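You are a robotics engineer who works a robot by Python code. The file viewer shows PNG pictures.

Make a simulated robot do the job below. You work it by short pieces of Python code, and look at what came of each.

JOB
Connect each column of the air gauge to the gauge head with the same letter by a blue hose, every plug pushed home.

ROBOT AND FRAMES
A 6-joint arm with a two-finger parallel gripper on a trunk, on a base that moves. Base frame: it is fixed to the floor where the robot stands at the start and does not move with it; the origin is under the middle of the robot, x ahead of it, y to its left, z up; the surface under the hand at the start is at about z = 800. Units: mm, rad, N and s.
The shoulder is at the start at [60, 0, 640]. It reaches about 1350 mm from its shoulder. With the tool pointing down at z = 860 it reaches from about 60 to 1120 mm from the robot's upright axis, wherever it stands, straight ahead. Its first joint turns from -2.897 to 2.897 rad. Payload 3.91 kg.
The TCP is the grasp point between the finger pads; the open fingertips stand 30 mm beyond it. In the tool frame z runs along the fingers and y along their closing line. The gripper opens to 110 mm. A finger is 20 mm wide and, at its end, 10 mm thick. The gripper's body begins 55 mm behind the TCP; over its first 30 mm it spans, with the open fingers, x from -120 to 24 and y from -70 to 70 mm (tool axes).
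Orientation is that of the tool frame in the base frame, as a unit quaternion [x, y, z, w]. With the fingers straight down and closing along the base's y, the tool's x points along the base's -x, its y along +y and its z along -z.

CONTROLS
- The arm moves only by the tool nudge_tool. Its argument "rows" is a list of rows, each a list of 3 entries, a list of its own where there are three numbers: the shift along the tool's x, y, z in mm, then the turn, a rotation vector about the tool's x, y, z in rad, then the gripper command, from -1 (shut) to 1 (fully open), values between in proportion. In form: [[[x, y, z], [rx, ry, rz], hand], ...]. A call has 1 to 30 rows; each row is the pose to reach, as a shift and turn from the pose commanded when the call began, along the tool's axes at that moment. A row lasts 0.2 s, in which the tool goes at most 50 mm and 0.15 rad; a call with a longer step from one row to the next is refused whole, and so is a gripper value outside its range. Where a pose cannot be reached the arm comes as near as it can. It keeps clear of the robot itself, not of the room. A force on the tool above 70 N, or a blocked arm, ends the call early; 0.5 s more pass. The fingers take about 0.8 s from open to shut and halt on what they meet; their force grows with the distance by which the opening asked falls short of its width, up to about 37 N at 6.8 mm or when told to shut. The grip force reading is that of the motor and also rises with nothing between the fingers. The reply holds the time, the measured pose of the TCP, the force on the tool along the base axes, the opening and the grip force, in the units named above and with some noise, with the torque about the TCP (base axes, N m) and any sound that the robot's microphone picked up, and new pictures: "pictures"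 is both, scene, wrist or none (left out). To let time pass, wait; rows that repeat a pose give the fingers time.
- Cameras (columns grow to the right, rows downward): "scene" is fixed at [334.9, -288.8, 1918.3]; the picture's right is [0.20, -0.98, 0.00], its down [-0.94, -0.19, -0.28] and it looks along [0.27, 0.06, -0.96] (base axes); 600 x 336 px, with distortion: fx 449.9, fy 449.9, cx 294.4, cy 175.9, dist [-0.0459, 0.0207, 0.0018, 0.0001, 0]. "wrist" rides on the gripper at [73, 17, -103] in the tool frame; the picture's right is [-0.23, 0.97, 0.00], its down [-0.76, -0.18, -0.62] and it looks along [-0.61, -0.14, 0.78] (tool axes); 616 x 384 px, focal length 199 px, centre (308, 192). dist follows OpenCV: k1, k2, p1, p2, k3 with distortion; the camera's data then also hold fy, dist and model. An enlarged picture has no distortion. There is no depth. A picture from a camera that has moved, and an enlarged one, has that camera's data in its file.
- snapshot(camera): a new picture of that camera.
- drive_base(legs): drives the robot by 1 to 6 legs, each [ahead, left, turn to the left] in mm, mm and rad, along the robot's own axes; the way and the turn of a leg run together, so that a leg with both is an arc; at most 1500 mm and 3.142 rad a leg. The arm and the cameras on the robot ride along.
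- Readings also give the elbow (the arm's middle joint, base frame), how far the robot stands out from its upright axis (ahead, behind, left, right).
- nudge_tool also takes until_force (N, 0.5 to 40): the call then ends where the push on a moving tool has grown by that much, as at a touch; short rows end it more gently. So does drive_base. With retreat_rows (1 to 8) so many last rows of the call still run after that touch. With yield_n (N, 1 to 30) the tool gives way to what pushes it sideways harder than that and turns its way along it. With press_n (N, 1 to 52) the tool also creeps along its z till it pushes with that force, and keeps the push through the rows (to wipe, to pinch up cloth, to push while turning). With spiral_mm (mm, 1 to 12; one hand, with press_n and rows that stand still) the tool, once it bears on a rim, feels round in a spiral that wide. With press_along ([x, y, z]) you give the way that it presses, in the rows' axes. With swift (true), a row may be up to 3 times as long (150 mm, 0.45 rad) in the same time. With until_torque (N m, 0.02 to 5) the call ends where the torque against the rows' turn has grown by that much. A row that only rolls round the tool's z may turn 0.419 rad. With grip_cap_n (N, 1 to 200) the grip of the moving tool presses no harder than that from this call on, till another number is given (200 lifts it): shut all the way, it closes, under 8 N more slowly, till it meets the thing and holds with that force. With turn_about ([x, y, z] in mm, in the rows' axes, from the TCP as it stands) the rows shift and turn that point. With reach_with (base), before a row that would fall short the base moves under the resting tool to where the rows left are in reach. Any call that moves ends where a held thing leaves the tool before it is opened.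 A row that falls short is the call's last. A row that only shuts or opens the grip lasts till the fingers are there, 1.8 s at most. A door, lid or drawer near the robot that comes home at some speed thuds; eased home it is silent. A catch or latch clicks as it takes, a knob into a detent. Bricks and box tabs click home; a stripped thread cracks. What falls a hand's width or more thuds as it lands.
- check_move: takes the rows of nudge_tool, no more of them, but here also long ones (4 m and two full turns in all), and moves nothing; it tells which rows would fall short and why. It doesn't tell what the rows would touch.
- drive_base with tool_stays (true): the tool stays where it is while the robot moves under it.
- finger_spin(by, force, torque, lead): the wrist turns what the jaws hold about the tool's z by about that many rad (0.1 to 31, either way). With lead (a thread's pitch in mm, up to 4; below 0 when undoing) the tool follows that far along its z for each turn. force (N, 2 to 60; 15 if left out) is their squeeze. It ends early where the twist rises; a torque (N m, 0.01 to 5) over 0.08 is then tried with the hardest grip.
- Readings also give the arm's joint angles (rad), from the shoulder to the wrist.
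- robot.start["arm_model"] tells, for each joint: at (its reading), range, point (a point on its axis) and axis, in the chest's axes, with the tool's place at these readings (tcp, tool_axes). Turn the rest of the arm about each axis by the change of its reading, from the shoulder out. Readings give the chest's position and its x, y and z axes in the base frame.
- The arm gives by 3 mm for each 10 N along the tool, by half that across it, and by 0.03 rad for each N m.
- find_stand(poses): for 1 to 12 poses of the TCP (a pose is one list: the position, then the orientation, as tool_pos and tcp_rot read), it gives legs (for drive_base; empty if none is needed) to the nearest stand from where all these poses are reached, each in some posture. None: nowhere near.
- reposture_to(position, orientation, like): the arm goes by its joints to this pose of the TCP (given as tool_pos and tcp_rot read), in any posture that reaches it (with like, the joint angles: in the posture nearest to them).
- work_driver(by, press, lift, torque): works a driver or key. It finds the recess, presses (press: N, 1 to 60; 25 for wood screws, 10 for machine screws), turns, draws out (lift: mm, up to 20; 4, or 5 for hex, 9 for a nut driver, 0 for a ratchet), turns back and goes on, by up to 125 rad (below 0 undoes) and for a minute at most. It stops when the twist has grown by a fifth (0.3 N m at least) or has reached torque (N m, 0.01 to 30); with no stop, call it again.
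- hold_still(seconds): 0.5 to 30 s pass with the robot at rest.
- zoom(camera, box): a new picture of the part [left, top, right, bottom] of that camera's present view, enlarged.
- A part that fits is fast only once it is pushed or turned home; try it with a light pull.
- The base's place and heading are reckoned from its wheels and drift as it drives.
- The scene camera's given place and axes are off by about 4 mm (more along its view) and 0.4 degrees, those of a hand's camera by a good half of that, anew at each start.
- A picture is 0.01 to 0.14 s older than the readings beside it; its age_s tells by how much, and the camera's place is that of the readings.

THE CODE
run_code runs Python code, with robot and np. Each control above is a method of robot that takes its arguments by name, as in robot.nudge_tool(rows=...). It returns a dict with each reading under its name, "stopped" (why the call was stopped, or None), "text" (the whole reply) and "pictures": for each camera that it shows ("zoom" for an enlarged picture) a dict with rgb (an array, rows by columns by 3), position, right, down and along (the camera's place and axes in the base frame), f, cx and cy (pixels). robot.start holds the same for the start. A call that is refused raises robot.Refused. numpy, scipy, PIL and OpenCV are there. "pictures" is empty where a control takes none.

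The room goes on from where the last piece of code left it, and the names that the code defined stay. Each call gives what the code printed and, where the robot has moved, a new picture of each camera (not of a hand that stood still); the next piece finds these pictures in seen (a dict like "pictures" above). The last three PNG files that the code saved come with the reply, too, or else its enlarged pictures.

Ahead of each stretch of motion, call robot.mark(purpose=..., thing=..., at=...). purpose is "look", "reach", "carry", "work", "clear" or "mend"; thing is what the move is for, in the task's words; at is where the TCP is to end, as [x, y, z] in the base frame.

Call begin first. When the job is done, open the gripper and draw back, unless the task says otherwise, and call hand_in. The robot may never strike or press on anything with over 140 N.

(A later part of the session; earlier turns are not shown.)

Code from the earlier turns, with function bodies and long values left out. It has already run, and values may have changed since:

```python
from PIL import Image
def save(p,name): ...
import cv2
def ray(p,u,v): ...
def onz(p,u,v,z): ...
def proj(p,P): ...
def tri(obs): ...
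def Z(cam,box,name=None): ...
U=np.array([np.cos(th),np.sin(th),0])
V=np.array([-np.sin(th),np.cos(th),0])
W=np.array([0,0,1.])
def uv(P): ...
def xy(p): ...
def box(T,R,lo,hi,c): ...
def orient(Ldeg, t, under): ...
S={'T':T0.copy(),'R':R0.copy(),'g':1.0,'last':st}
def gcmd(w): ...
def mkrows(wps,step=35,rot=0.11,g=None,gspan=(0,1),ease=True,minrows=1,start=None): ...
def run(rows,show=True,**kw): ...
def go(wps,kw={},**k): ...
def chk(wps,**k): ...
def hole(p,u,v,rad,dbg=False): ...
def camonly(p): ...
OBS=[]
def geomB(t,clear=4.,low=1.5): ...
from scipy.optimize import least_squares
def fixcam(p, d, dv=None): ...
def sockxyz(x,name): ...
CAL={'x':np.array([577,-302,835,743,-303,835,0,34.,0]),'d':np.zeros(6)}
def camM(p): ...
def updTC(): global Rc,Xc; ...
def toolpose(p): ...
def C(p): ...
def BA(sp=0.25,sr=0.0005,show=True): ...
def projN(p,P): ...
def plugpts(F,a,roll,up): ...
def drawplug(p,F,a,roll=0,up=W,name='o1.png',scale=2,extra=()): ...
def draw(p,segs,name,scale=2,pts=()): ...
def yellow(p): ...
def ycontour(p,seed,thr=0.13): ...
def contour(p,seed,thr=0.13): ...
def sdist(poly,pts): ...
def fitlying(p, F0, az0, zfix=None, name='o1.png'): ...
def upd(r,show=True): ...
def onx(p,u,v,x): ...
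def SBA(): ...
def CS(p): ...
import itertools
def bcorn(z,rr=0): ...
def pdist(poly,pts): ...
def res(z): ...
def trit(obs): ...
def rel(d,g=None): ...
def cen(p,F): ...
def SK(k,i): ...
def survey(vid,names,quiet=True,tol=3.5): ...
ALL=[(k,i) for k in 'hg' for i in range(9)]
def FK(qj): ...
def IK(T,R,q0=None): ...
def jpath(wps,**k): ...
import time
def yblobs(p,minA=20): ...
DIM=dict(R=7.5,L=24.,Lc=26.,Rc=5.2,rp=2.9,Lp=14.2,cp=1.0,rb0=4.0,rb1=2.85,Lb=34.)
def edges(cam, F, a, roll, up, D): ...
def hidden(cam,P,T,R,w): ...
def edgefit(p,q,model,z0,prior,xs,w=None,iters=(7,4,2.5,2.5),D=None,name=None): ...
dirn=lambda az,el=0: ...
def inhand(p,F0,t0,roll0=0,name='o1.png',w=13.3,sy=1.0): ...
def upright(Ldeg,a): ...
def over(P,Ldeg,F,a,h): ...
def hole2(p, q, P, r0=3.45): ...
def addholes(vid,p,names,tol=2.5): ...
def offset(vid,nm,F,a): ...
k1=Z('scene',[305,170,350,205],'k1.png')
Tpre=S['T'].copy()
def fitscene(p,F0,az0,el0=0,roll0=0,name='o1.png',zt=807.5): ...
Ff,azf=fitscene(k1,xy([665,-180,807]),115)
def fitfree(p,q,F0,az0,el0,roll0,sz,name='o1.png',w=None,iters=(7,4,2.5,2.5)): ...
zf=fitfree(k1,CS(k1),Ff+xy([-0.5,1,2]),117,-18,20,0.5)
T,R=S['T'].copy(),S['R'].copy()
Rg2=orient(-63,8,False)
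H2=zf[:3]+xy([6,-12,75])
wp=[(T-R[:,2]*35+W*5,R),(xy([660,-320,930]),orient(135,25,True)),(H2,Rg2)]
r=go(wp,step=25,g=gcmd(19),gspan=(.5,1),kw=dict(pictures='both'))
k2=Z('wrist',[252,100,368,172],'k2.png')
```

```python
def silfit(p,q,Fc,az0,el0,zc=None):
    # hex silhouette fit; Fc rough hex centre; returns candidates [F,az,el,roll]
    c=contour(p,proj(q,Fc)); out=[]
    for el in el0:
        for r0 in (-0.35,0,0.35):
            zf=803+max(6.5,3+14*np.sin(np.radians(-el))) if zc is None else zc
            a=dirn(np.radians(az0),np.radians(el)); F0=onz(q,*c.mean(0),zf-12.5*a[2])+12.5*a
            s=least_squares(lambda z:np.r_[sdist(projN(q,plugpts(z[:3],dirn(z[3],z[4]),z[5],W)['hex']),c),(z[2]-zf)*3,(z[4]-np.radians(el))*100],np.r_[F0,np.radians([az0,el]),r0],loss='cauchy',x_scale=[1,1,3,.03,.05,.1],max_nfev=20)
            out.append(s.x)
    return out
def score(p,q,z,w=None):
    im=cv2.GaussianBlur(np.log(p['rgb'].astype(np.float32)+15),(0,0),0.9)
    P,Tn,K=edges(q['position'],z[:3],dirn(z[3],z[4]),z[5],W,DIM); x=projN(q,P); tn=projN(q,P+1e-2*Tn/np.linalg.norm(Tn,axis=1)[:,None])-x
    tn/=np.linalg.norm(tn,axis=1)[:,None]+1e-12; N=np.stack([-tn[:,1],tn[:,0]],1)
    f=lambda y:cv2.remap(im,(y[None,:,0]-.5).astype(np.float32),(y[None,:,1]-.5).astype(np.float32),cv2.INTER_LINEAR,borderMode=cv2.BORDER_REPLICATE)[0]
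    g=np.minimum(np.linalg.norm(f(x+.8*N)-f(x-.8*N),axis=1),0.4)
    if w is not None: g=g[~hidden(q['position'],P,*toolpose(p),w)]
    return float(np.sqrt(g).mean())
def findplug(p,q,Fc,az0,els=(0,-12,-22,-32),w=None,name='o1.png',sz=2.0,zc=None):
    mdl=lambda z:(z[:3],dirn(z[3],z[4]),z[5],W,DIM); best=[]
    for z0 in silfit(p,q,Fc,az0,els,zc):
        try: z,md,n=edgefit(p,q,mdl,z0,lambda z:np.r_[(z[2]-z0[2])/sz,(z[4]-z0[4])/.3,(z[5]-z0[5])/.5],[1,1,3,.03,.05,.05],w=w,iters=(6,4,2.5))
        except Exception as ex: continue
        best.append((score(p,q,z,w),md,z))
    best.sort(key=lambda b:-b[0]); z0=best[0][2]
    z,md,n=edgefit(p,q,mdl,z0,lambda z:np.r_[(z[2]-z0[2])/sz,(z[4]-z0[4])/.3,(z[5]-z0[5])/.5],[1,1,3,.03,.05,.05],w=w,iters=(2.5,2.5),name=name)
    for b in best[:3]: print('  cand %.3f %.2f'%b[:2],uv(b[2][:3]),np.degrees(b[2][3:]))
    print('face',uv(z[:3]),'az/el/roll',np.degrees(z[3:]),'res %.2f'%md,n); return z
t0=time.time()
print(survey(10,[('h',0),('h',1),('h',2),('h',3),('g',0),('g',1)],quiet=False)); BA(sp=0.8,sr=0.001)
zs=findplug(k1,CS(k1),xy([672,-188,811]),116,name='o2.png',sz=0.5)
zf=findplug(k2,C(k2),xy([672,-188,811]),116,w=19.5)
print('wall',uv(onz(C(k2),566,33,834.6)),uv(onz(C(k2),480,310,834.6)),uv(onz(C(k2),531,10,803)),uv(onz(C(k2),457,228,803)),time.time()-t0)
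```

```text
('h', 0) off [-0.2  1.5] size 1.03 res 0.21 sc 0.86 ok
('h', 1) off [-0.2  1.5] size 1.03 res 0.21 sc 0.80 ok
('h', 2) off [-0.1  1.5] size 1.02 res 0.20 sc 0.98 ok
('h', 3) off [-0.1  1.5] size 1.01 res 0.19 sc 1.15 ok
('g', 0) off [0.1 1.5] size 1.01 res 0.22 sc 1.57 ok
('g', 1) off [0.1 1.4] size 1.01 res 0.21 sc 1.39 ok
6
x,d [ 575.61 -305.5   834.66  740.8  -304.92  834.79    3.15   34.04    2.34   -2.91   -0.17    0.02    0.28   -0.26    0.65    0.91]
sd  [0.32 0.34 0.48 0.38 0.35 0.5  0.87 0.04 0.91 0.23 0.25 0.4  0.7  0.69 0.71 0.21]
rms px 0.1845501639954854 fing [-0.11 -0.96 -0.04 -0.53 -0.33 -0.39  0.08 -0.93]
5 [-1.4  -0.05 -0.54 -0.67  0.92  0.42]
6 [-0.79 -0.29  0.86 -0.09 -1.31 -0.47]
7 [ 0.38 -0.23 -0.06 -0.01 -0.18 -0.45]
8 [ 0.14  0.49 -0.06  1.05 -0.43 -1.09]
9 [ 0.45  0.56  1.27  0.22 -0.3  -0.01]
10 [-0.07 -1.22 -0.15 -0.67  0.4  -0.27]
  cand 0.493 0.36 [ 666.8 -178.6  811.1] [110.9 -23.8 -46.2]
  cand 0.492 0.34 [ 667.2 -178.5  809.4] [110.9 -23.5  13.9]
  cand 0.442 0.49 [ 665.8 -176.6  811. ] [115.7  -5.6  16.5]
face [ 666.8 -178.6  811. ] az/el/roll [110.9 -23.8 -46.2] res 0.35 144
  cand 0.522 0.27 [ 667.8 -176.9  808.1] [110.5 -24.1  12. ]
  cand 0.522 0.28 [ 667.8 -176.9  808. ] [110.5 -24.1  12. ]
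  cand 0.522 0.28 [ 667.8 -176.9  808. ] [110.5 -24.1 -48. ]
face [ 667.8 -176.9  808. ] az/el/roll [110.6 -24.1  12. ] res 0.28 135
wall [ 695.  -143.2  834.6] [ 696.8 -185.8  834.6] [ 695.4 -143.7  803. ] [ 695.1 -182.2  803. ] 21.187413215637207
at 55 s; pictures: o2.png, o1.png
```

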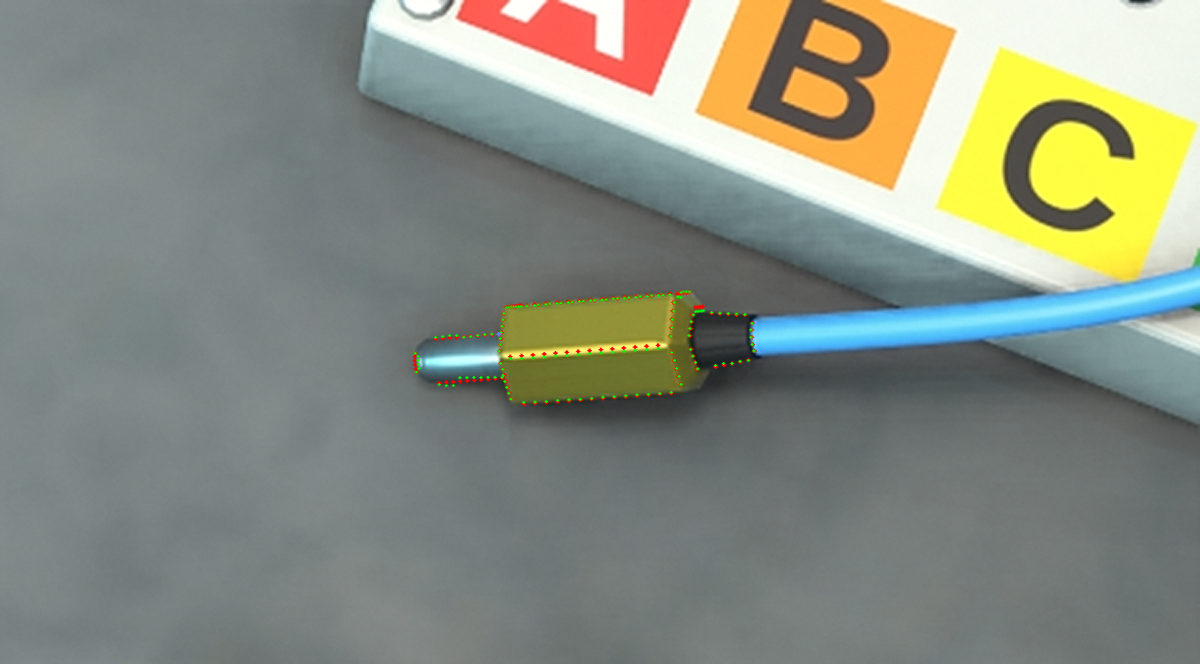

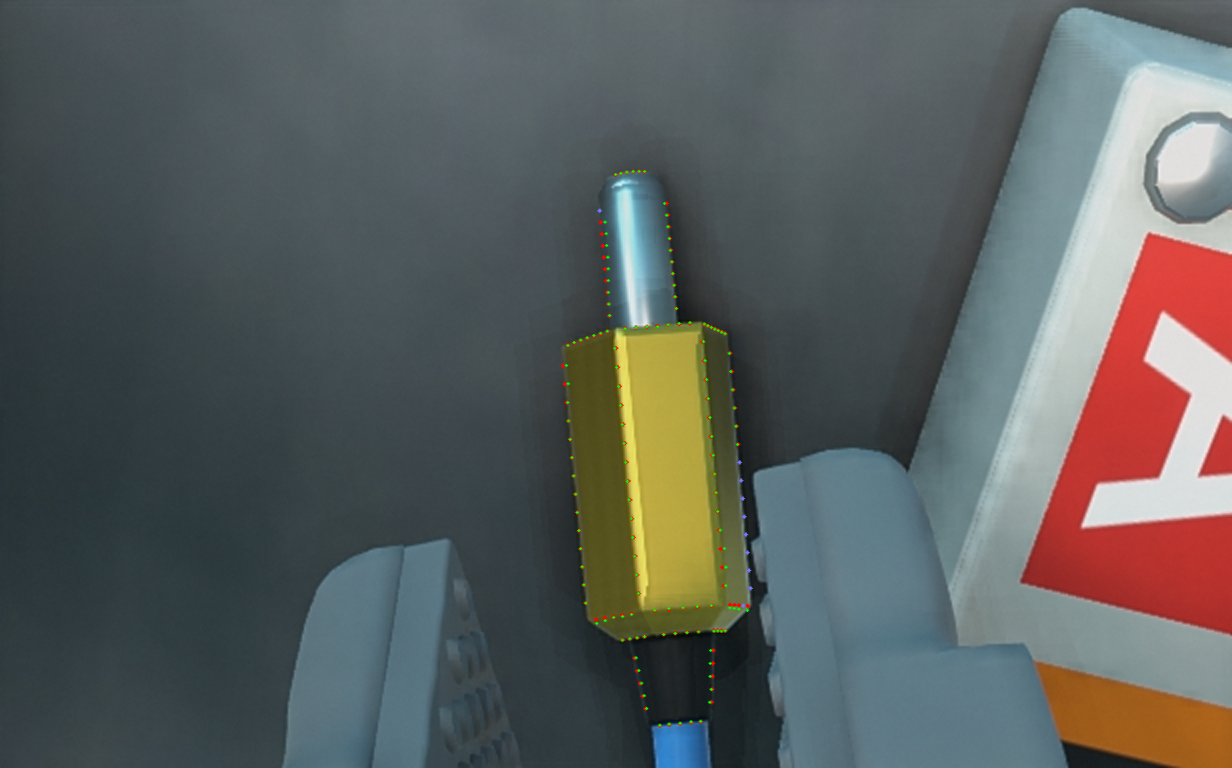

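```python
def grasp_pose(z,trel,depth,clear=4.,dyaw=0.,lat=0.):
    az,el=np.degrees(z[3]),np.degrees(z[4]); t=np.radians(trel)
    R=orient(az+180+dyaw,trel+el,False)
    af=10*np.cos(t)+30*np.sin(t)+clear; n=-(10*np.sin(t)+30*np.cos(t))+depth
    Ft=af*np.array([np.cos(t),0,np.sin(t)])+n*np.array([np.sin(t),0,-np.cos(t)])
    mid=z[:3]-14*dirn(z[3],z[4]); Mt=Ft-14*np.array([np.cos(t),0,np.sin(t)])
    return mid-R@Mt+lat*R[:,1],R,Ft
G,RG,Ft=grasp_pose(zf,29,7,dyaw=-3,lat=-0.6); print(uv(G),Ft)
print('outer corner',uv(G+RG@[-10,9+11,30]),uv(G+RG@[-10,9+11,5]),'housing',uv(G+RG@[-125,0,-53]))
r=go([(G+W*29,RG)],step=10,g=gcmd(18),kw=dict(pictures='wrist'))
k2=Z('wrist',[252,110,368,182],'k2.png')
def refit(p,z0,w,name='o1.png',sz=1.5):
    q=C(p); mdl=lambda z:(z[:3],dirn(z[3],z[4]),z[5],W,DIM); z0=z0.copy()
    best=None
    for du,dv_ in itertools.product(np.arange(-2.5,2.6,.5),repeat=2):
        zz=z0.copy(); zz[:3]+=du*U+dv_*V; s=score(p,q,zz,w)
        if best is None or s>best[0]: best=(s,zz)
    z0=best[1]
    z,md,n=edgefit(p,q,mdl,z0,lambda z:np.r_[(z[2]-z0[2])/sz,(z[4]-z0[4])/.1,(z[5]-z0[5])/.2],[1,1,3,.03,.05,.05],w=w,iters=(5,3,2.5),name=name)
    print('face',uv(z[:3]),'az/el/roll',np.degrees(z[3:]),'res %.2f'%md,n); return z
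zf2=refit(k2,zf,18)
G,RG,Ft=grasp_pose(zf2,29,7,dyaw=-3,lat=-0.6); print('to go',uv(G-S['T']))
```

```text
[ 672.4 -191.2  841.2] [12.2  0.  34.3]
outer corner [ 693.7 -192.3  810.4] [ 694.4 -194.3  835.3] housing [ 711.4 -314.3  883.3]
t 56.0 uv [ 672.9 -191.1  869.3] (rd [-1.6 -0.9 -0.1] ) F [-0.4 -0.4 -0.4] w 18.2 gf 0.0 J [0.539, 0.131, 0.0, 1.791, 0.079, 1.272, 0.897] stop None
  rows 4 err [ 0.5  0.1 -0.8] mrad [ 8.9  1.6 -3.1]
face [ 668.4 -177.   808.2] az/el/roll [110.6 -24.4  12.3] res 0.25 131
to go [  0.  -0. -28.]
at 56 s; pictures: scene, wrist, k2.png, o1.png
```

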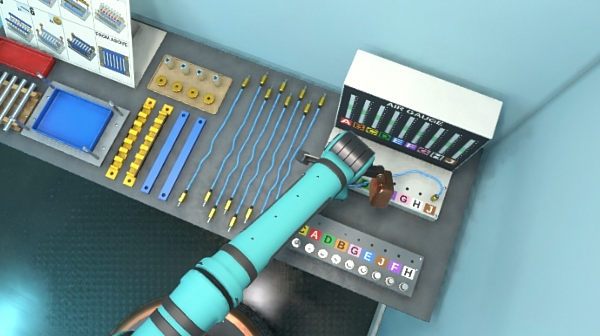

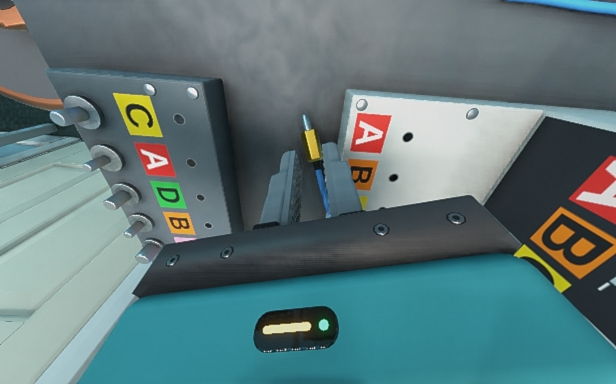

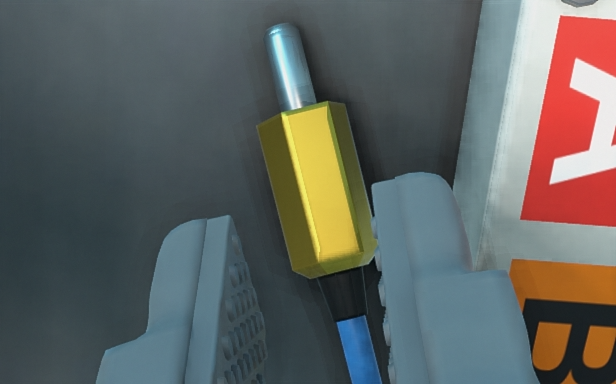

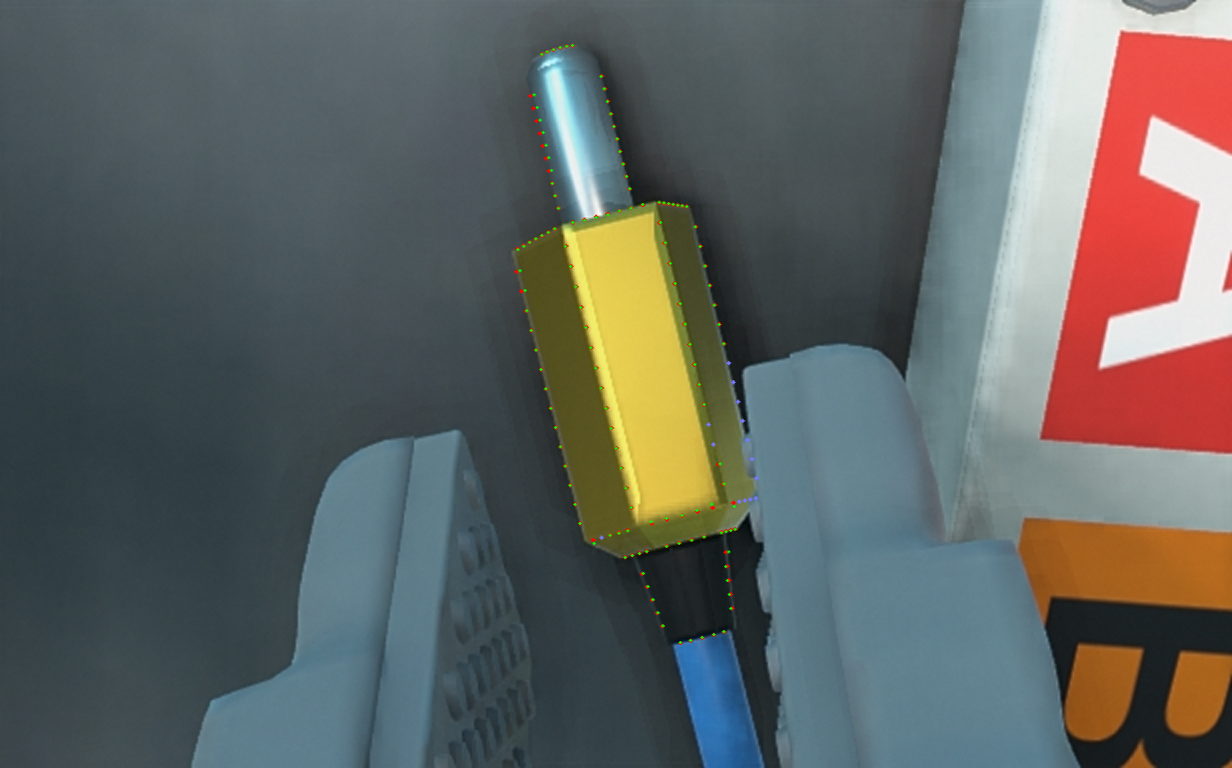

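```python
d=G-S['T']; n=6
r=run([rel(d*(i+1)/n) for i in range(n)],until_force=5,pictures='wrist')
k2=Z('wrist',[252,112,368,184],'k2.png')
zf3=refit(k2,zf2,18,name=None)
G,RG,Ft=grasp_pose(zf3,29,7,dyaw=-3,lat=0); print('to go',uv(G-S['T']))
if r['stopped'] is None and np.linalg.norm(G-S['T'])<2.5:
    r=run([rel([0,0,0],-1)],pictures='wrist')
    h3=Z('wrist',[252,117,368,189],'h3.png')
    F0=S['R'].T@(zf3[:3]-S['T']); F0[1]=0
    for r0 in (0,12,30): Fh,ah,zh=inhand(h3,F0,29,roll0=r0,w=r['grip_width'],name='o%d.png'%(r0//12))
```

```text
t 57.8 uv [ 672.9 -188.9  840.7] (rd [-0.  -1.8 -0.7] ) F [ 0.6  0.  -0.3] w 18.2 gf 0.0 J [0.538, 0.147, 0.0, 1.826, 0.08, 1.222, 0.895] stop None
face [ 667.1 -176.2  807.7] az/el/roll [110.6 -24.4  12.7] res 0.16 121
to go [-0.6 -1.3  0.3]
t 58.4 uv [ 672.8 -189.   841. ] (rd [-0.2 -1.8 -0.6] ) F [ 0.8 -0.1 -0.1] w 12.1 gf 36.9 J [0.538, 0.147, 0.0, 1.826, 0.08, 1.223, 0.895] stop None
F [12.13  0.05 32.06] pitch/yaw/roll [29.51  0.27  2.31] a,n(F) [ 26.15 -22.16] tip [24.31  0.12 38.96] res 0.38 81
F [12.14  0.05 32.04] pitch/yaw/roll [29.55  0.26  9.03] a,n(F) [ 26.15 -22.14] tip [24.31  0.12 38.94] res 0.33 75
F [11.67  0.01 32.59] pitch/yaw/roll [31.48  0.07 32.97] a,n(F) [ 26.   -22.85] tip [23.61  0.03 39.9 ] res 0.55 84
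at 58 s; pictures: scene, wrist, o0.png, o1.png, o2.png
```

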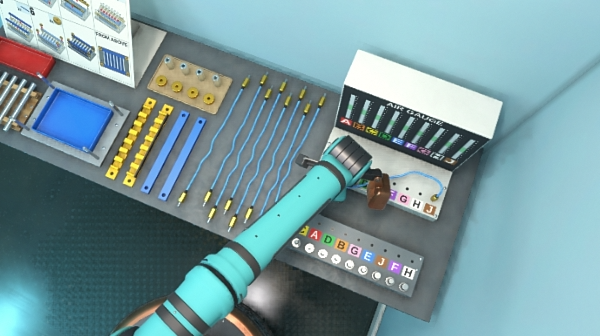

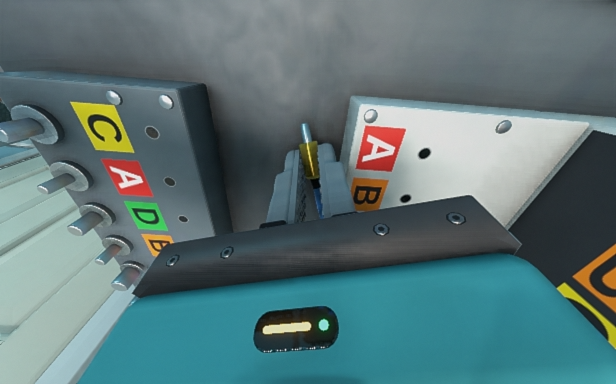

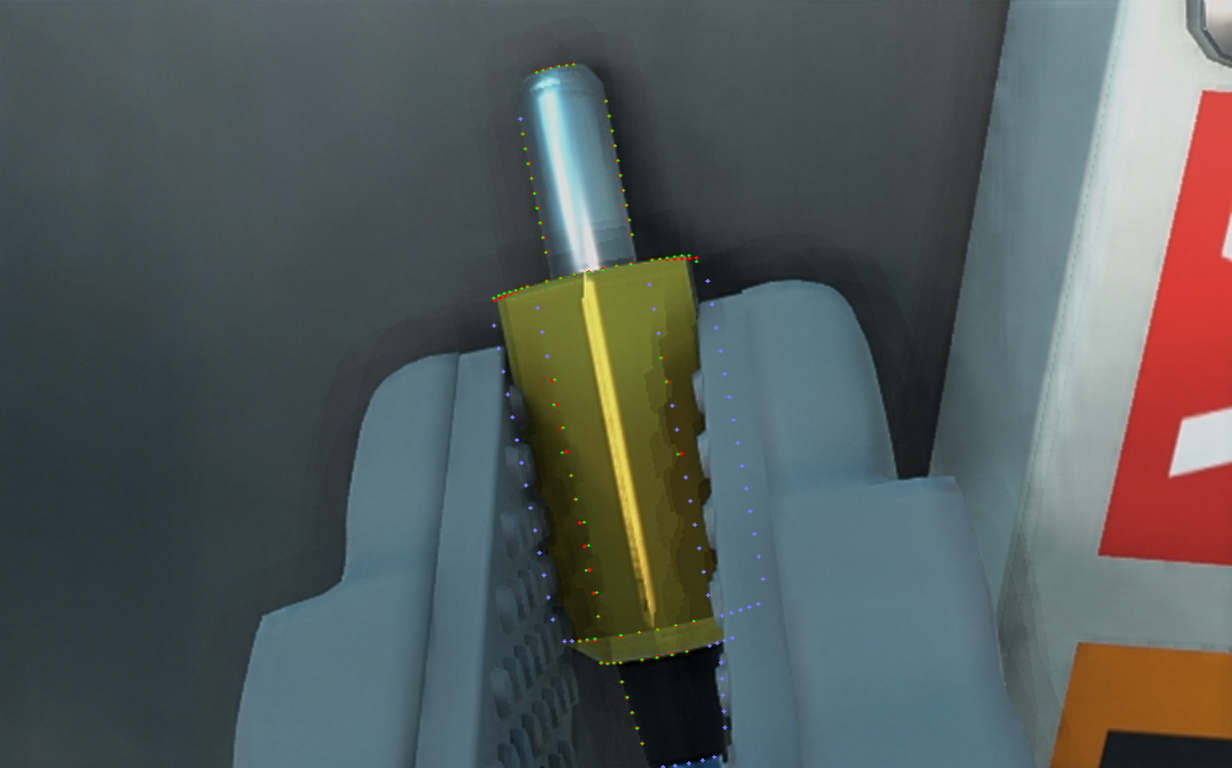

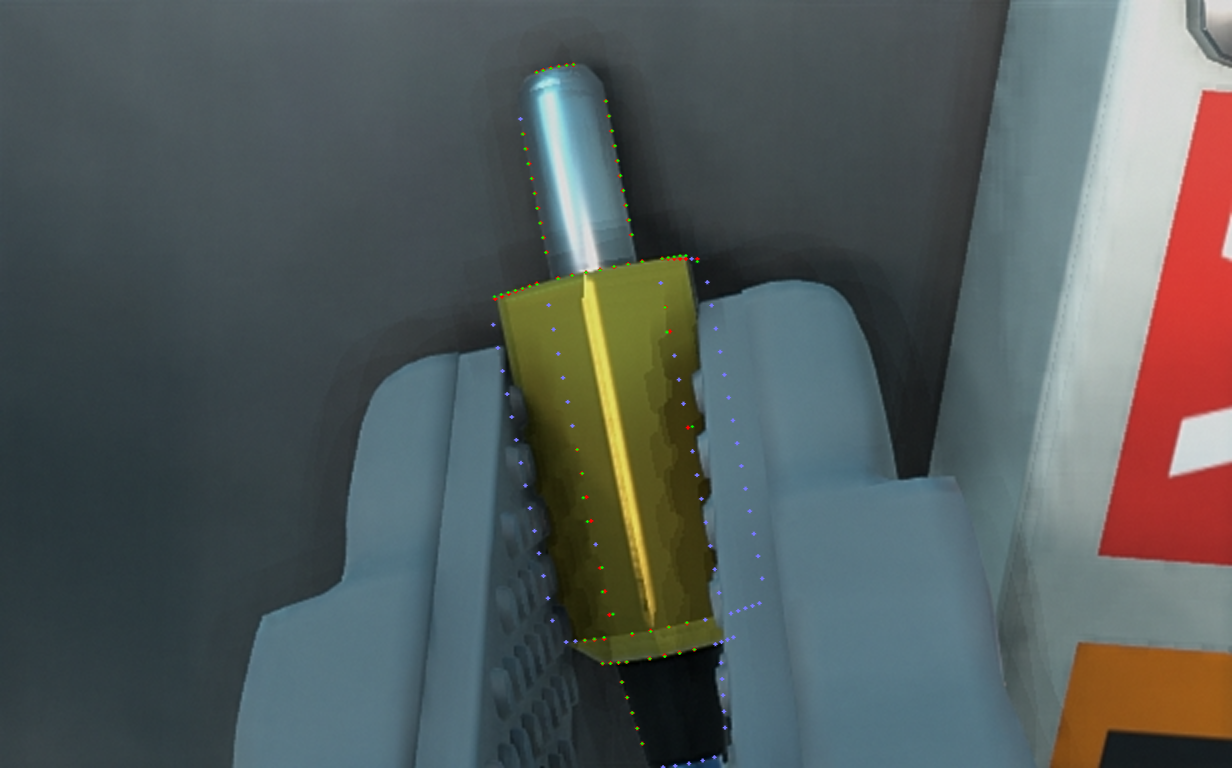

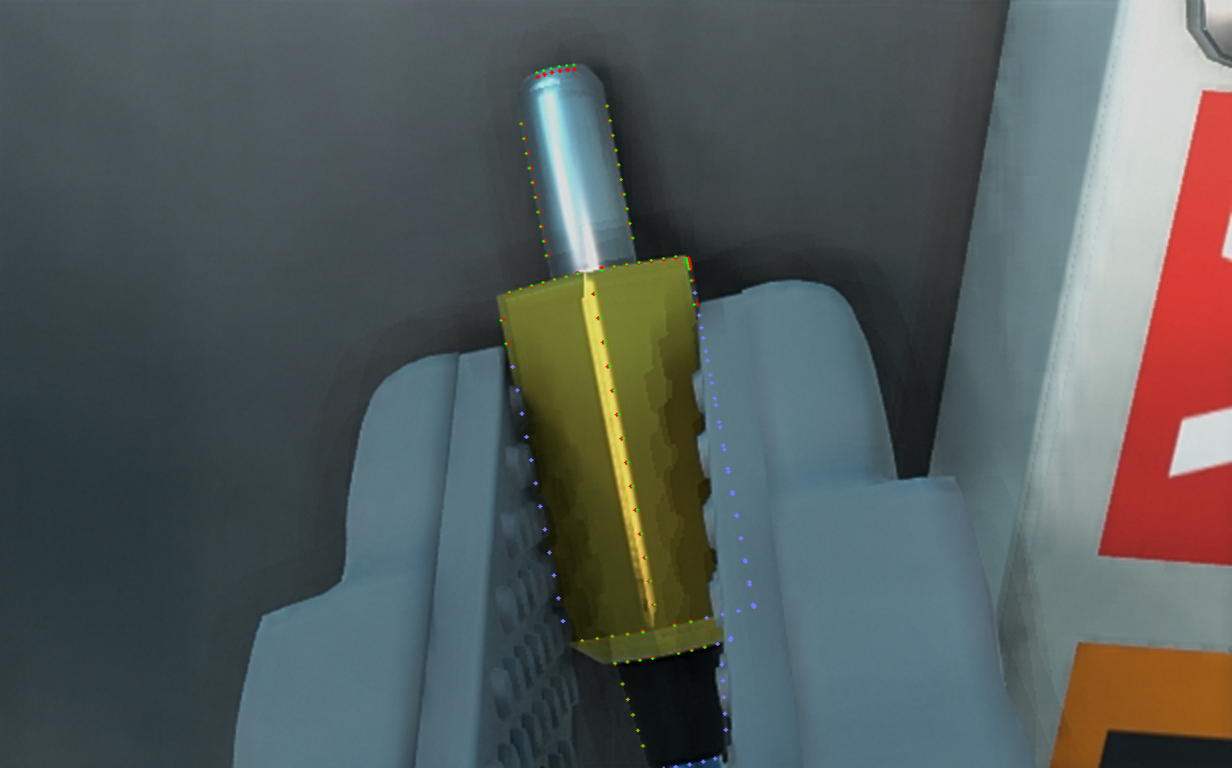

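```python
def edges(cam,F,a,roll,up,D,fix=None):
    e2=up-a*(up@a); e2/=np.linalg.norm(e2); e1=np.cross(e2,a); P=[];Tn=[]
    rad=lambda t:np.cos(t)*e1+np.sin(t)*e2
    ang=roll+np.arange(7)*np.pi/3; RA=[rad(t) for t in ang]; tp=F+D['Lp']*a
    if fix is None:
        ns=[rad(t+np.pi/6) for t in ang[:6]]; cs=[((cam-(F+D['R']*0.866*n_))@n_)/np.linalg.norm(cam-F) for n_ in ns]
        fix=([c>0 for c in cs],1 if (cam-tp)@a<0 else -1,[c>0.15 for c in cs])
    vis,sgn,vis2=fix
    def seg(A,Bb,n):
        s=((np.arange(n)+1)/(n+1))[:,None]; P.append(A+(Bb-A)*s); Tn.append(np.tile(Bb-A,(n,1)))
    for i in range(6):
        v0=F+D['R']*RA[i]; v1=F+D['R']*RA[i+1]
        if vis[i] or vis[i-1]: seg(v0,v0-D['L']*a,14)
        if vis2[i]:
            seg(v0,v1,7); seg(v0-D['L']*a,v1-D['L']*a,5)
            seg(F-D['Lc']*a+D['Rc']*RA[i],F-D['Lc']*a+D['Rc']*RA[i+1],4)
    w=cam-F; w=w-a*(w@a); w/=np.linalg.norm(w); sd=np.cross(a,w)
    for sg in(-1,1):
        seg(F+1.5*a+sg*D['rp']*sd,F+(D['Lp']-1.5)*a+sg*D['rp']*sd,10)
        seg(F-(D['Lc']+.5)*a+sg*D['rb0']*sd,F-(D['Lb']-.5)*a+sg*D['rb1']*sd,5)
    t=np.linspace(-.7,.7,8)[:,None]; P.append(tp+(D['rp']-D['cp'])*(sgn*np.cos(t)*w+np.sin(t)*sd)); Tn.append(np.tile(sd,(8,1)))
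    t=np.linspace(-.7,.7,5)[:,None]; P.append(F-D['Lb']*a+D['rb1']*(np.cos(t)*w+np.sin(t)*sd)); Tn.append(np.tile(sd,(5,1)))
    return np.vstack(P),np.vstack(Tn),fix
def edgefit(p,q,model,z0,prior,xs,w=None,iters=(7,4,2.5,2.5),D=None,name=None):
    if '_im' not in p: p['_im']=cv2.GaussianBlur(np.log(p['rgb'].astype(np.float32)+15),(0,0),0.9)
    im=p['_im']; z=np.array(z0,float); cam=q['position']; H,Wd=im.shape[:2]
    if w is not None: T,R=toolpose(p)
    for sr in iters:
        P,Tn,K=edges(cam,*model(z)); x=projN(q,P); tn=projN(q,P+1e-2*Tn/np.linalg.norm(Tn,axis=1)[:,None])-x
        tn/=np.linalg.norm(tn,axis=1)[:,None]+1e-12; N=np.stack([-tn[:,1],tn[:,0]],1)
        ok=(x[:,0]>6)&(x[:,0]<Wd-6)&(x[:,1]>6)&(x[:,1]<H-6)
        if w is not None: ok&=~hidden(cam,P,T,R,w)
        s=np.arange(-sr-.5,sr+.51,.25); prof=0
        for o in(-1.5,0,1.5):
            pts=x[:,None]+s[None,:,None]*N[:,None]+o*tn[:,None]-.5
            prof=prof+cv2.remap(im,pts[...,0].astype(np.float32),pts[...,1].astype(np.float32),cv2.INTER_CUBIC,borderMode=cv2.BORDER_REPLICATE)/3
        g=np.linalg.norm(prof[:,4:]-prof[:,:-4],axis=2); ss=s[2:-2]
        j=(g*np.exp(-.5*(ss/sr/1.2)**2)).argmax(1); gm=g[np.arange(len(j)),j]
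        ok&=(gm>0.035)&(j>0)&(j<len(ss)-1)
        ww=np.clip(g-.75*gm[:,None],0,None)*(abs(ss[None]-ss[j][:,None])<1.6)+1e-12; off=(ww*ss).sum(1)/ww.sum(1)
        tgt=x+off[:,None]*N; nk=ok.sum(); sg=0.7 if sr<3.5 else 1.5
        res=lambda zz:np.r_[((projN(q,edges(cam,*model(zz),fix=K)[0])-tgt)*N).sum(1)[ok]/sg,prior(zz)]
        def loss(u):
            r=np.stack([np.log1p(u),1/(1+u),-1/(1+u)**2]); r[0,nk:]=u[nk:]; r[1,nk:]=1; r[2,nk:]=0; return r
        sol=least_squares(res,z,loss=loss,x_scale=xs,max_nfev=25); z=sol.x
    if name:
        im2=cv2.resize(p['rgb'],None,fx=1.5,fy=1.5,interpolation=cv2.INTER_CUBIC).copy(); x=projN(q,edges(cam,*model(z),fix=K)[0])
        for i in range(len(x)):
            cv2.circle(im2,tuple(np.round((x[i]*1.5-.5)*16).astype(int).tolist()),20,(255,0,0) if ok[i] else (120,120,255),-1,cv2.LINE_AA,4)
        Image.fromarray(im2).save(name)
    return z,float(np.median(abs(sol.fun[:nk]))*0.7),int(nk)
def camonly(p): return {k:v for k,v in p.items() if k not in('rgb','_im')}
def inhand(p,F0,t0,w=None,name='o1.png',sy=0.5,rolls=None):
    T,R=toolpose(p); q=C(p); w=S['last']['grip_width'] if w is None else w
    av=lambda z:np.array([np.cos(z[3])*np.cos(z[4]),np.sin(z[4]),np.sin(z[3])*np.cos(z[4])])
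    mdl=lambda z:(T+R@z[:3],R@av(z),z[5],R@np.array([np.sin(z[3]),0,-np.cos(z[3])]),DIM)
    def sc(z):
        F,a,ro,up,_=mdl(z); P,Tn,K=edges(q['position'],F,a,ro,up,DIM); x=projN(q,P); tn=projN(q,P+1e-2*Tn/np.linalg.norm(Tn,axis=1)[:,None])-x
        tn/=np.linalg.norm(tn,axis=1)[:,None]+1e-12; N=np.stack([-tn[:,1],tn[:,0]],1)
        f=lambda y:cv2.remap(p['_im'],(y[None,:,0]-.5).astype(np.float32),(y[None,:,1]-.5).astype(np.float32),cv2.INTER_LINEAR,borderMode=cv2.BORDER_REPLICATE)[0]
        g=np.minimum(np.linalg.norm(f(x+.8*N)-f(x-.8*N),axis=1),0.4); return float(np.sqrt(g[~hidden(q['position'],P,T,R,w)]).mean())
    if '_im' not in p: p['_im']=cv2.GaussianBlur(np.log(p['rgb'].astype(np.float32)+15),(0,0),0.9)
    if rolls is None: rolls=(30,) if w<12.5 else (0,-10,10)
    out=[]
    for ro in rolls:
      for dt in (-3,0,3):
        z0=np.r_[F0[0],0,F0[2],np.radians(t0+dt),0,np.radians(ro)]; a0=av(z0)
        z0[:3]+=a0*max(np.arange(-3,3.1,.25),key=lambda s:sc(np.r_[z0[:3]+s*a0,z0[3:]]))
        pr=lambda z,z0=z0:np.r_[z[1]/sy,(z[3]-np.radians(t0))/.15,z[4]/.05,(z[5]-z0[5])/(.05 if ro==30 else .3)]
        z,md,n=edgefit(p,q,mdl,z0,pr,[1,.3,1,.05,.02,.05],w=w,iters=(5,3,2.5)); out.append((sc(z),z,pr))
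    out.sort(key=lambda o:-o[0]); z,md,n=edgefit(p,q,mdl,out[0][1],out[0][2],[1,.3,1,.05,.02,.05],w=w,iters=(2.5,),name=name)
    a=av(z); t=z[3]; tips=np.array([o[1][:3]+14*av(o[1]) for o in out[:3]])
    with np.printoptions(precision=2): print('F',z[:3],'pitch/yaw/roll',np.degrees(z[3:]),'clear %.1f depth %.1f'%((z[:3]-[10,0,30])@a,(z[:3]-[-10,0,30])@[np.sin(t),0,-np.cos(t)]),'tip',z[:3]+14*a,'spread',np.ptp(tips,axis=0),'res',round(md,2),n)
    return z[:3],a,z
Fh,ah,zh=inhand(h3,F0,29)
Th,Rh=over(SK('h',6),180,Fh,ah,9); print(uv(Th))
robot.mark(purpose='carry',thing='free plug of hose J to head J',at=Th.tolist())
T,R=S['T'].copy(),S['R'].copy()
wp=[(T+xy([-3,-3,40]),R),(xy([610,-275,925]),orient(140,30,True)),(Th+xy([5,10,18]),orient(174,57,True)),(Th,Rh)]
jpath(wp,step=22,rot=0.12)
r=go(wp,step=22,rot=0.12,kw=dict(pictures='both'))
k3=Z('scene',[300,130,460,290],'k3.png')
h3=Z('wrist',[252,105,380,185],'h3.png')
```

```text
F [12.11  0.05 32.08] pitch/yaw/roll [29.74  0.23 33.94] clear 2.9 depth 9.2 tip [24.26  0.11 39.02] spread [0. 0. 0.] res 0.19 77
[ 554.  -373.5  884.1]
n 19 min [ 0.53 -0.15  1.77 -0.2   0.41 -1.85] max [1.07 0.15 2.19 1.38 1.3  0.9 ] maxstep [0.07 0.04 0.05 0.35 0.12 0.42]
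t 62.7 uv [ 556.5 -374.8  884.7] (rd [-2.1  0.1 -0.2] ) F [-0.9  0.  -0.7] w 12.1 gf 37.6 J [1.079, -0.066, 0.0, 2.187, 1.377, 0.747, -1.859] stop None
  rows 19 err [ 2.5 -1.3  0.6] mrad [-8.4  1.8 -2.2]
at 63 s; pictures: scene, wrist, o1.png, k3.png, h3.png
```

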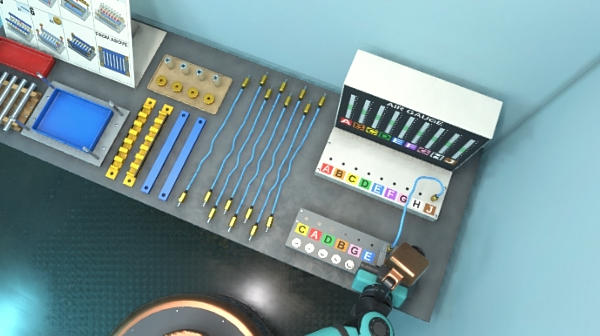

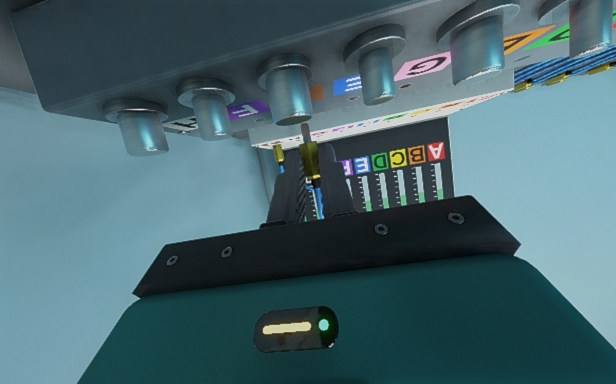

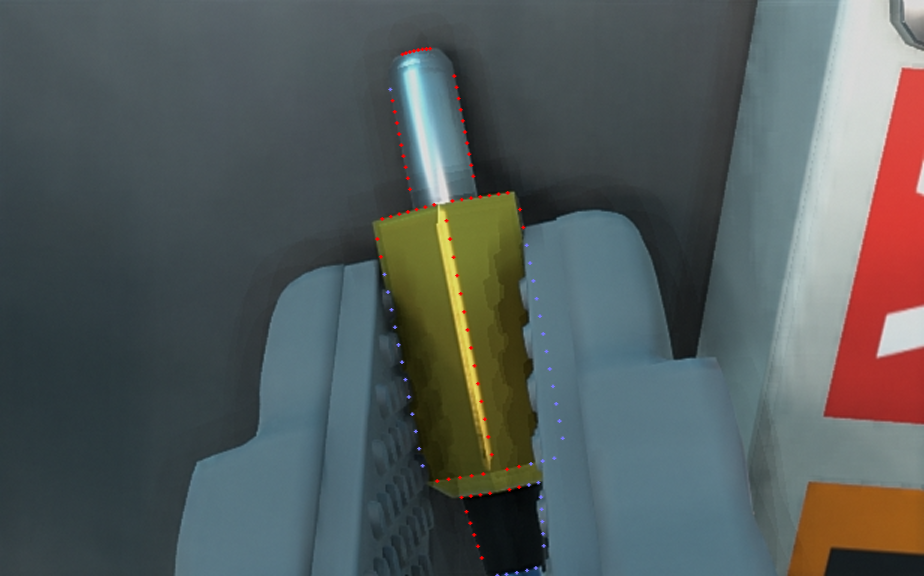

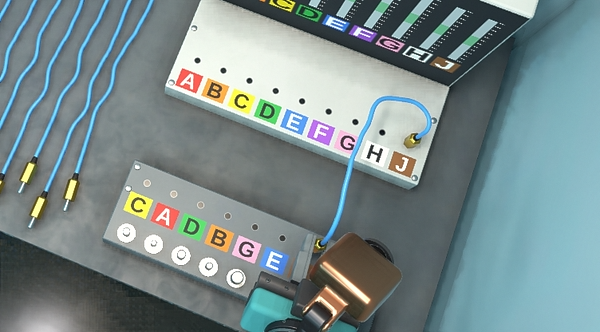

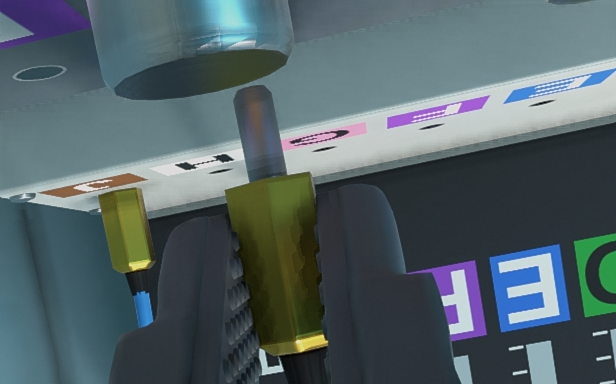

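```python
VID=[11]
def measure(nm,F,t0,quiet=True):
    vid=VID[0]; VID[0]+=1
    print('holes',survey(vid,[n for n in ALL if n not in USED],quiet=quiet)); BA(sp=0.8,sr=0.001,show=False)
    with np.printoptions(precision=2): print('dv',uv(CAL['dv'].get(vid,np.zeros(6))[:3]),[o[2] for o in OBS if o[0]==vid])
    p=Z('wrist',[252,114,372,189]); F,a,z=inhand(p,F,t0)
    e,av=offset(vid,nm,F,a); return F,a,e,av
USED={('g',8)}
Fh,ah,e,av=measure(('h',6),Fh,29.7,quiet=False)
k4=Z('scene',[372,232,412,262],'k4.png')
draw(CS(k4),[],'k4.png',scale=1.5,pts=[(SK('h',6),(255,0,0)),(SK('h',5),(255,0,0)),(SK('h',6)+e+W*40,(0,255,0))])
```

```text
('h', 1) none
('h', 2) off [2.  1.3] size 1.00 res 0.19 sc 0.41 ok
('h', 3) none
('h', 4) off [2.7 1.4] size 0.98 res 0.17 sc 1.06 ok
('g', 0) off [-0.2 -0.2] size 1.16 res 0.26 sc 0.20 REJ
('h', 5) off [3.  1.1] size 0.99 res 0.22 sc 0.60 ok
('h', 6) none
('g', 2) none
('g', 3) off [2.4 1. ] size 1.10 res 0.33 sc 0.64 REJ
('g', 4) off [3.3 0.9] size 1.10 res 0.30 sc 0.62 ok
('g', 5) off [4.1 1.1] size 1.09 res 0.38 sc 0.64 REJ
('h', 7) off [3.7 0.2] size 0.99 res 0.23 sc 0.39 ok
('h', 8) none
('g', 6) none
('g', 7) off [ 4.8 -0.1] size 1.12 res 0.31 sc 0.61 REJ
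('g', 1) off [0.8 0.3] size 1.13 res 0.34 sc 0.54 REJ
holes 5
dv [-1.13 -0.75 -0.24] [('h', 2), ('h', 4), ('h', 5), ('g', 4), ('h', 7)]
F [12.2  -0.08 32.11] pitch/yaw/roll [29.1   0.1  30.45] clear 3.0 depth 8.9 tip [24.43 -0.06 38.92] spread [0.01 0.   0.01] res 0.22 80
tip-socket uv [ 1.3  -2.74  8.83] in L,y [-1.31 -2.85] axis [ -0.73  -0.52 -57.29]
at 63 s; pictures: o1.png, k4.png
```

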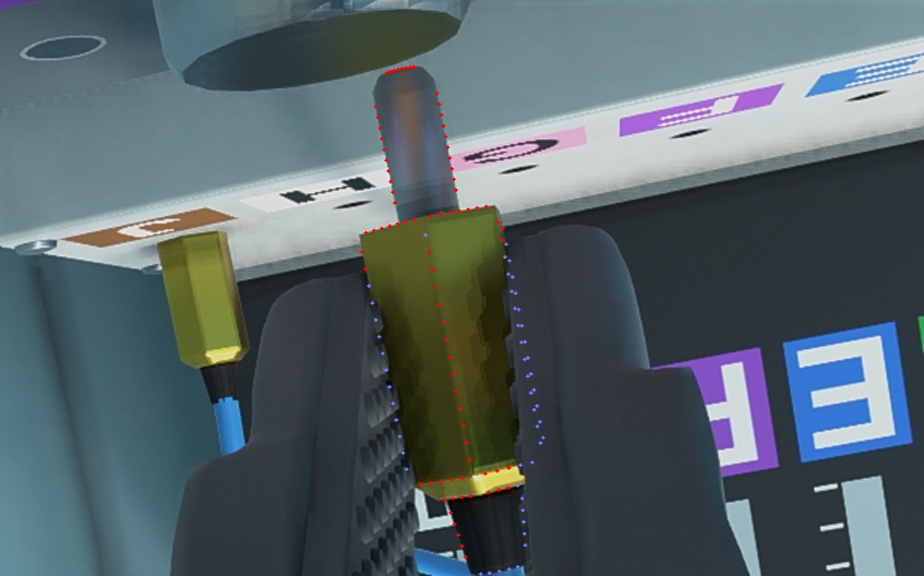

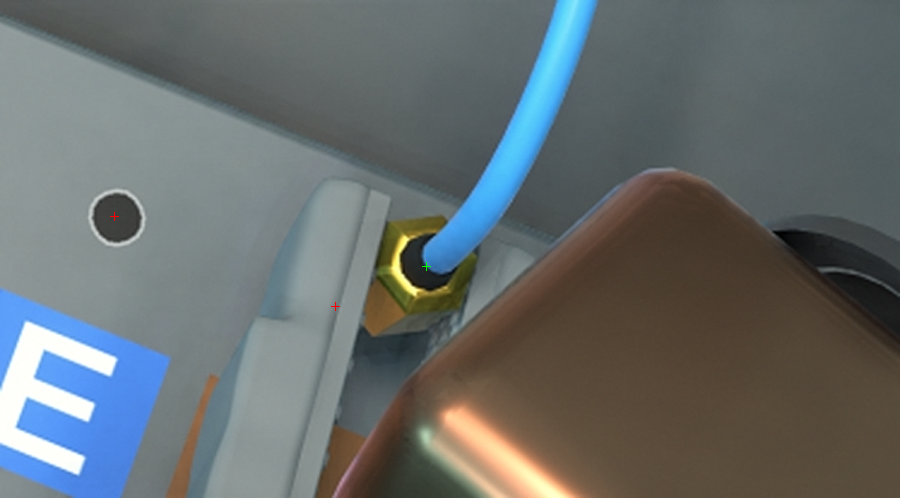

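```python
def insert(nm,e,thing,over=8.):
    robot.mark(purpose='work',thing=thing,at=(S['T']-e-W*14).tolist())
    lat=-np.array([e[0],e[1],0]); T0_=S['T'].copy(); gap=e[2]
    ds=np.arange(max(2,gap-6),gap+5.01,(gap+5-max(2,gap-6))/4)
    r=run([rel(lat-W*d) for d in ds],until_force=7,pictures='wrist')
    dz=(T0_-S['T'])[2]; print(' entered by %.1f'%(dz-gap))
    if r['stopped'] or dz-gap<1.5: return False
    r=run([rel(-W*d) for d in np.linspace(0,9+over,5)[1:]],until_force=22,pictures='wrist')
    snap='snap' in r['text']; print(' depth %.1f'%((T0_-S['T'])[2]-gap),'snap',snap,[l for l in r['text'].split('\n') if 'heard' in l])
    if not snap: return False
    z1_=S['T'][2]; F=r['wrist_force'][2]; up=min(13,(F+3.5)/1.35)
    r=run([rel(W*up*.6),rel(W*up)],pictures='wrist')
    print(' pull %.1f N, rose %.1f'%(-r['wrist_force'][2],S['T'][2]-z1_),[l for l in r['text'].split('\n') if 'heard' in l]); USED.add(nm)
    return True
ok=insert(('h',6),e,'push the plug into the socket of head J')
h3=Z('wrist',[232,105,380,197],'h3.png')
k4=Z('scene',[372,232,412,262],'k4.png')
```

```text
t 64.2 uv [ 554.3 -372.5  871.2] (rd [-1.2  0.4  1.2] ) F [ 4.4 -0.9  2.2] w 12.1 gf 37.1 J [1.079, -0.061, 0.0, 2.21, 1.415, 0.744, -1.906] stop None
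 entered by 4.6
t 65.5 uv [ 553.8 -371.7  861.5] (rd [-1.3 -0.4 -1.4] ) F [ 6.7  0.9 19.7] w 12.1 gf 36.8 J [1.082, -0.047, 0.0, 2.225, 1.464, 0.75, -1.963] stop None
 depth 14.4 snap True ['heard: snap']
t 66.4 uv [ 554.4 -373.4  862.7] (rd [-1.4  1.4  1.2] ) F [ 4.4  2.  -9.7] w 12.1 gf 37.4 J [1.077, -0.054, 0.0, 2.215, 1.415, 0.742, -1.913] stop None
 pull 9.7 N, rose 1.2 []
at 66 s; pictures: scene, wrist, h3.png, k4.png
```

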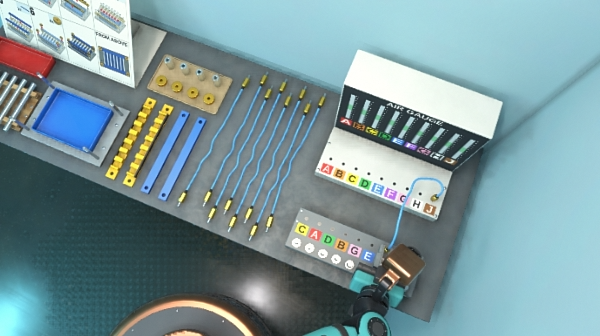

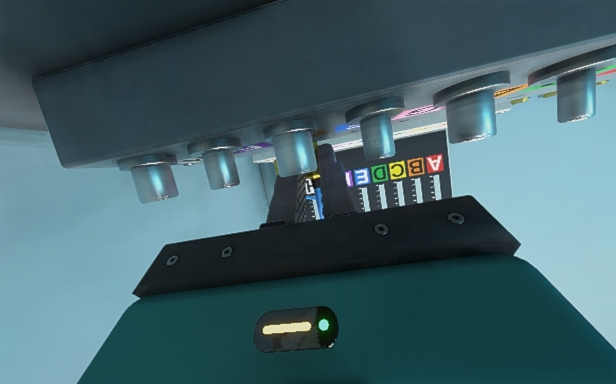

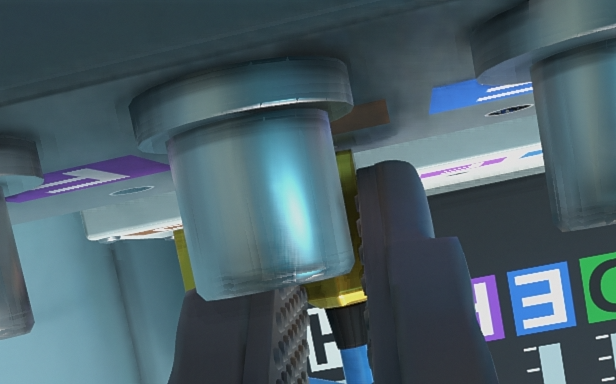

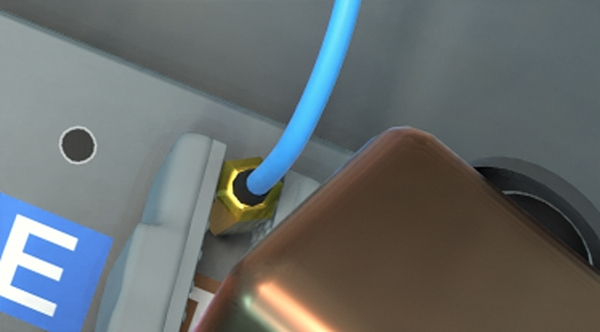

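```python
TABLE=801.
def release(w=24):
    robot.mark(purpose='clear',thing='seated plug',at=(S['T']-S['R'][:,2]*35).tolist())
    Fz=S['last']['wrist_force'][2]; d=W*min(0,Fz/2.2)
    return run([rel(d,gcmd(w))],show=False)
def lying(u_,v_,az=180): return np.r_[xy([u_,v_,807.5]),np.radians(az),0,0]
TREL=31.
G,RG,Ft=grasp_pose(lying(521.8,-87),TREL,4.5,clear=3.5); print(uv(G),'housing',uv(G+RG@[-125,0,-53]))
release()
T,R=S['T'].copy(),S['R'].copy()
robot.mark(purpose='reach',thing='near plug of the second blue hose',at=G.tolist())
wp=[(T-R[:,2]*35+W*8,R),(xy([510,-240,930]),orient(180,20,True)),(G+xy([-2,-10,50]),orient(0,24,False)),(G+W*27,RG)]
jpath(wp,step=30,rot=0.13)
r=go(wp,step=30,rot=0.13,g=gcmd(22),kw=dict(pictures='both'))
k2=Z('wrist',[252,112,372,187],'k2.png')
zf=refit(k2,lying(521.8,-87),22,name=None)
k3=Z('scene',[360,150,460,290],'k3.png')
```

```text
[549.3 -87.  833.9] housing [683.8 -87.  814.9]
n 18 min [ 0.36 -0.22  1.93 -0.08  0.75 -1.89] max [ 1.12  0.08  2.21  1.39  1.67 -0.15] maxstep [0.07 0.04 0.03 0.22 0.1  0.23]
t 71.4 uv [547.3 -84.9 859.6] (rd [-0.4  0.2  0.8] ) F [0.4 1.  0.1] w 22.7 gf 0.0 J [0.354, 0.063, 0.0, 1.946, -0.086, 1.66, -0.145] stop None
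  rows 18 err [-2.   2.1 -1.2] mrad [-4.1 -5.   0.3]
face [523.8 -86.9 805. ] az/el/roll [183.6  -2.9  -0.3] res 0.90 117
at 71 s; pictures: scene, wrist, k2.png, k3.png
```

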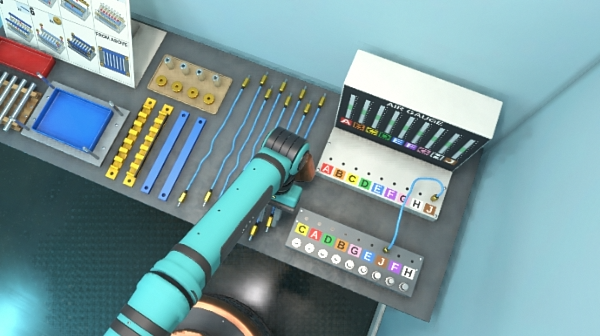

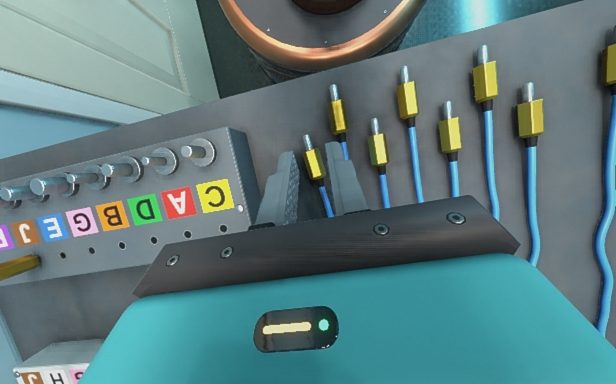

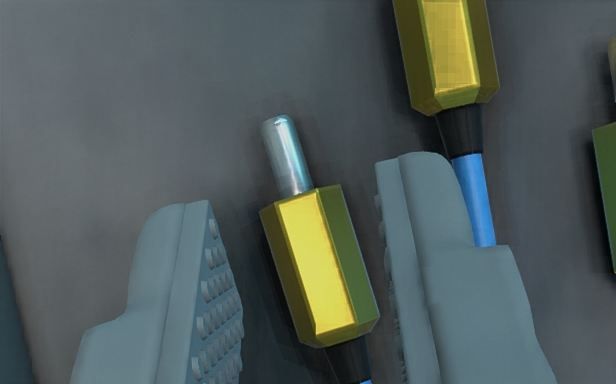

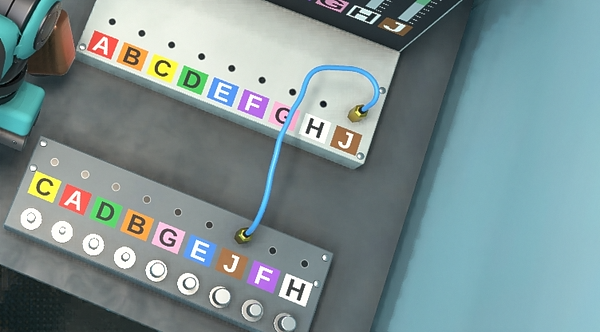

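```python
zf=findplug(k2,C(k2),xy([538,-87,807.5]),187,els=(0,),w=22.7,sz=1.5,zc=807.5)
G,RG,Ft=grasp_pose(np.r_[zf[:4],0,0],TREL,4.5,clear=3.5); print('to go',uv(G-S['T']),'housing',uv(G+RG@[-125,0,-53]))
k5=Z('scene',[215,60,345,130],'k5.png')
```

```text
cand 0.529 0.28 [523.8 -87.5 807.2] [186.3  -0.3  -3.7]
  cand 0.529 0.25 [523.8 -87.5 807.2] [186.3  -0.3  -3.8]
  cand 0.520 0.11 [523.8 -87.5 807. ] [186.3  -0.2   5.7]
face [523.8 -87.5 807.1] az/el/roll [186.3  -0.3  -3.8] res 0.27 133
to go [  3.8   0.4 -26.1] housing [684.8 -69.8 814.6]
at 71 s; pictures: o1.png, k5.png
```

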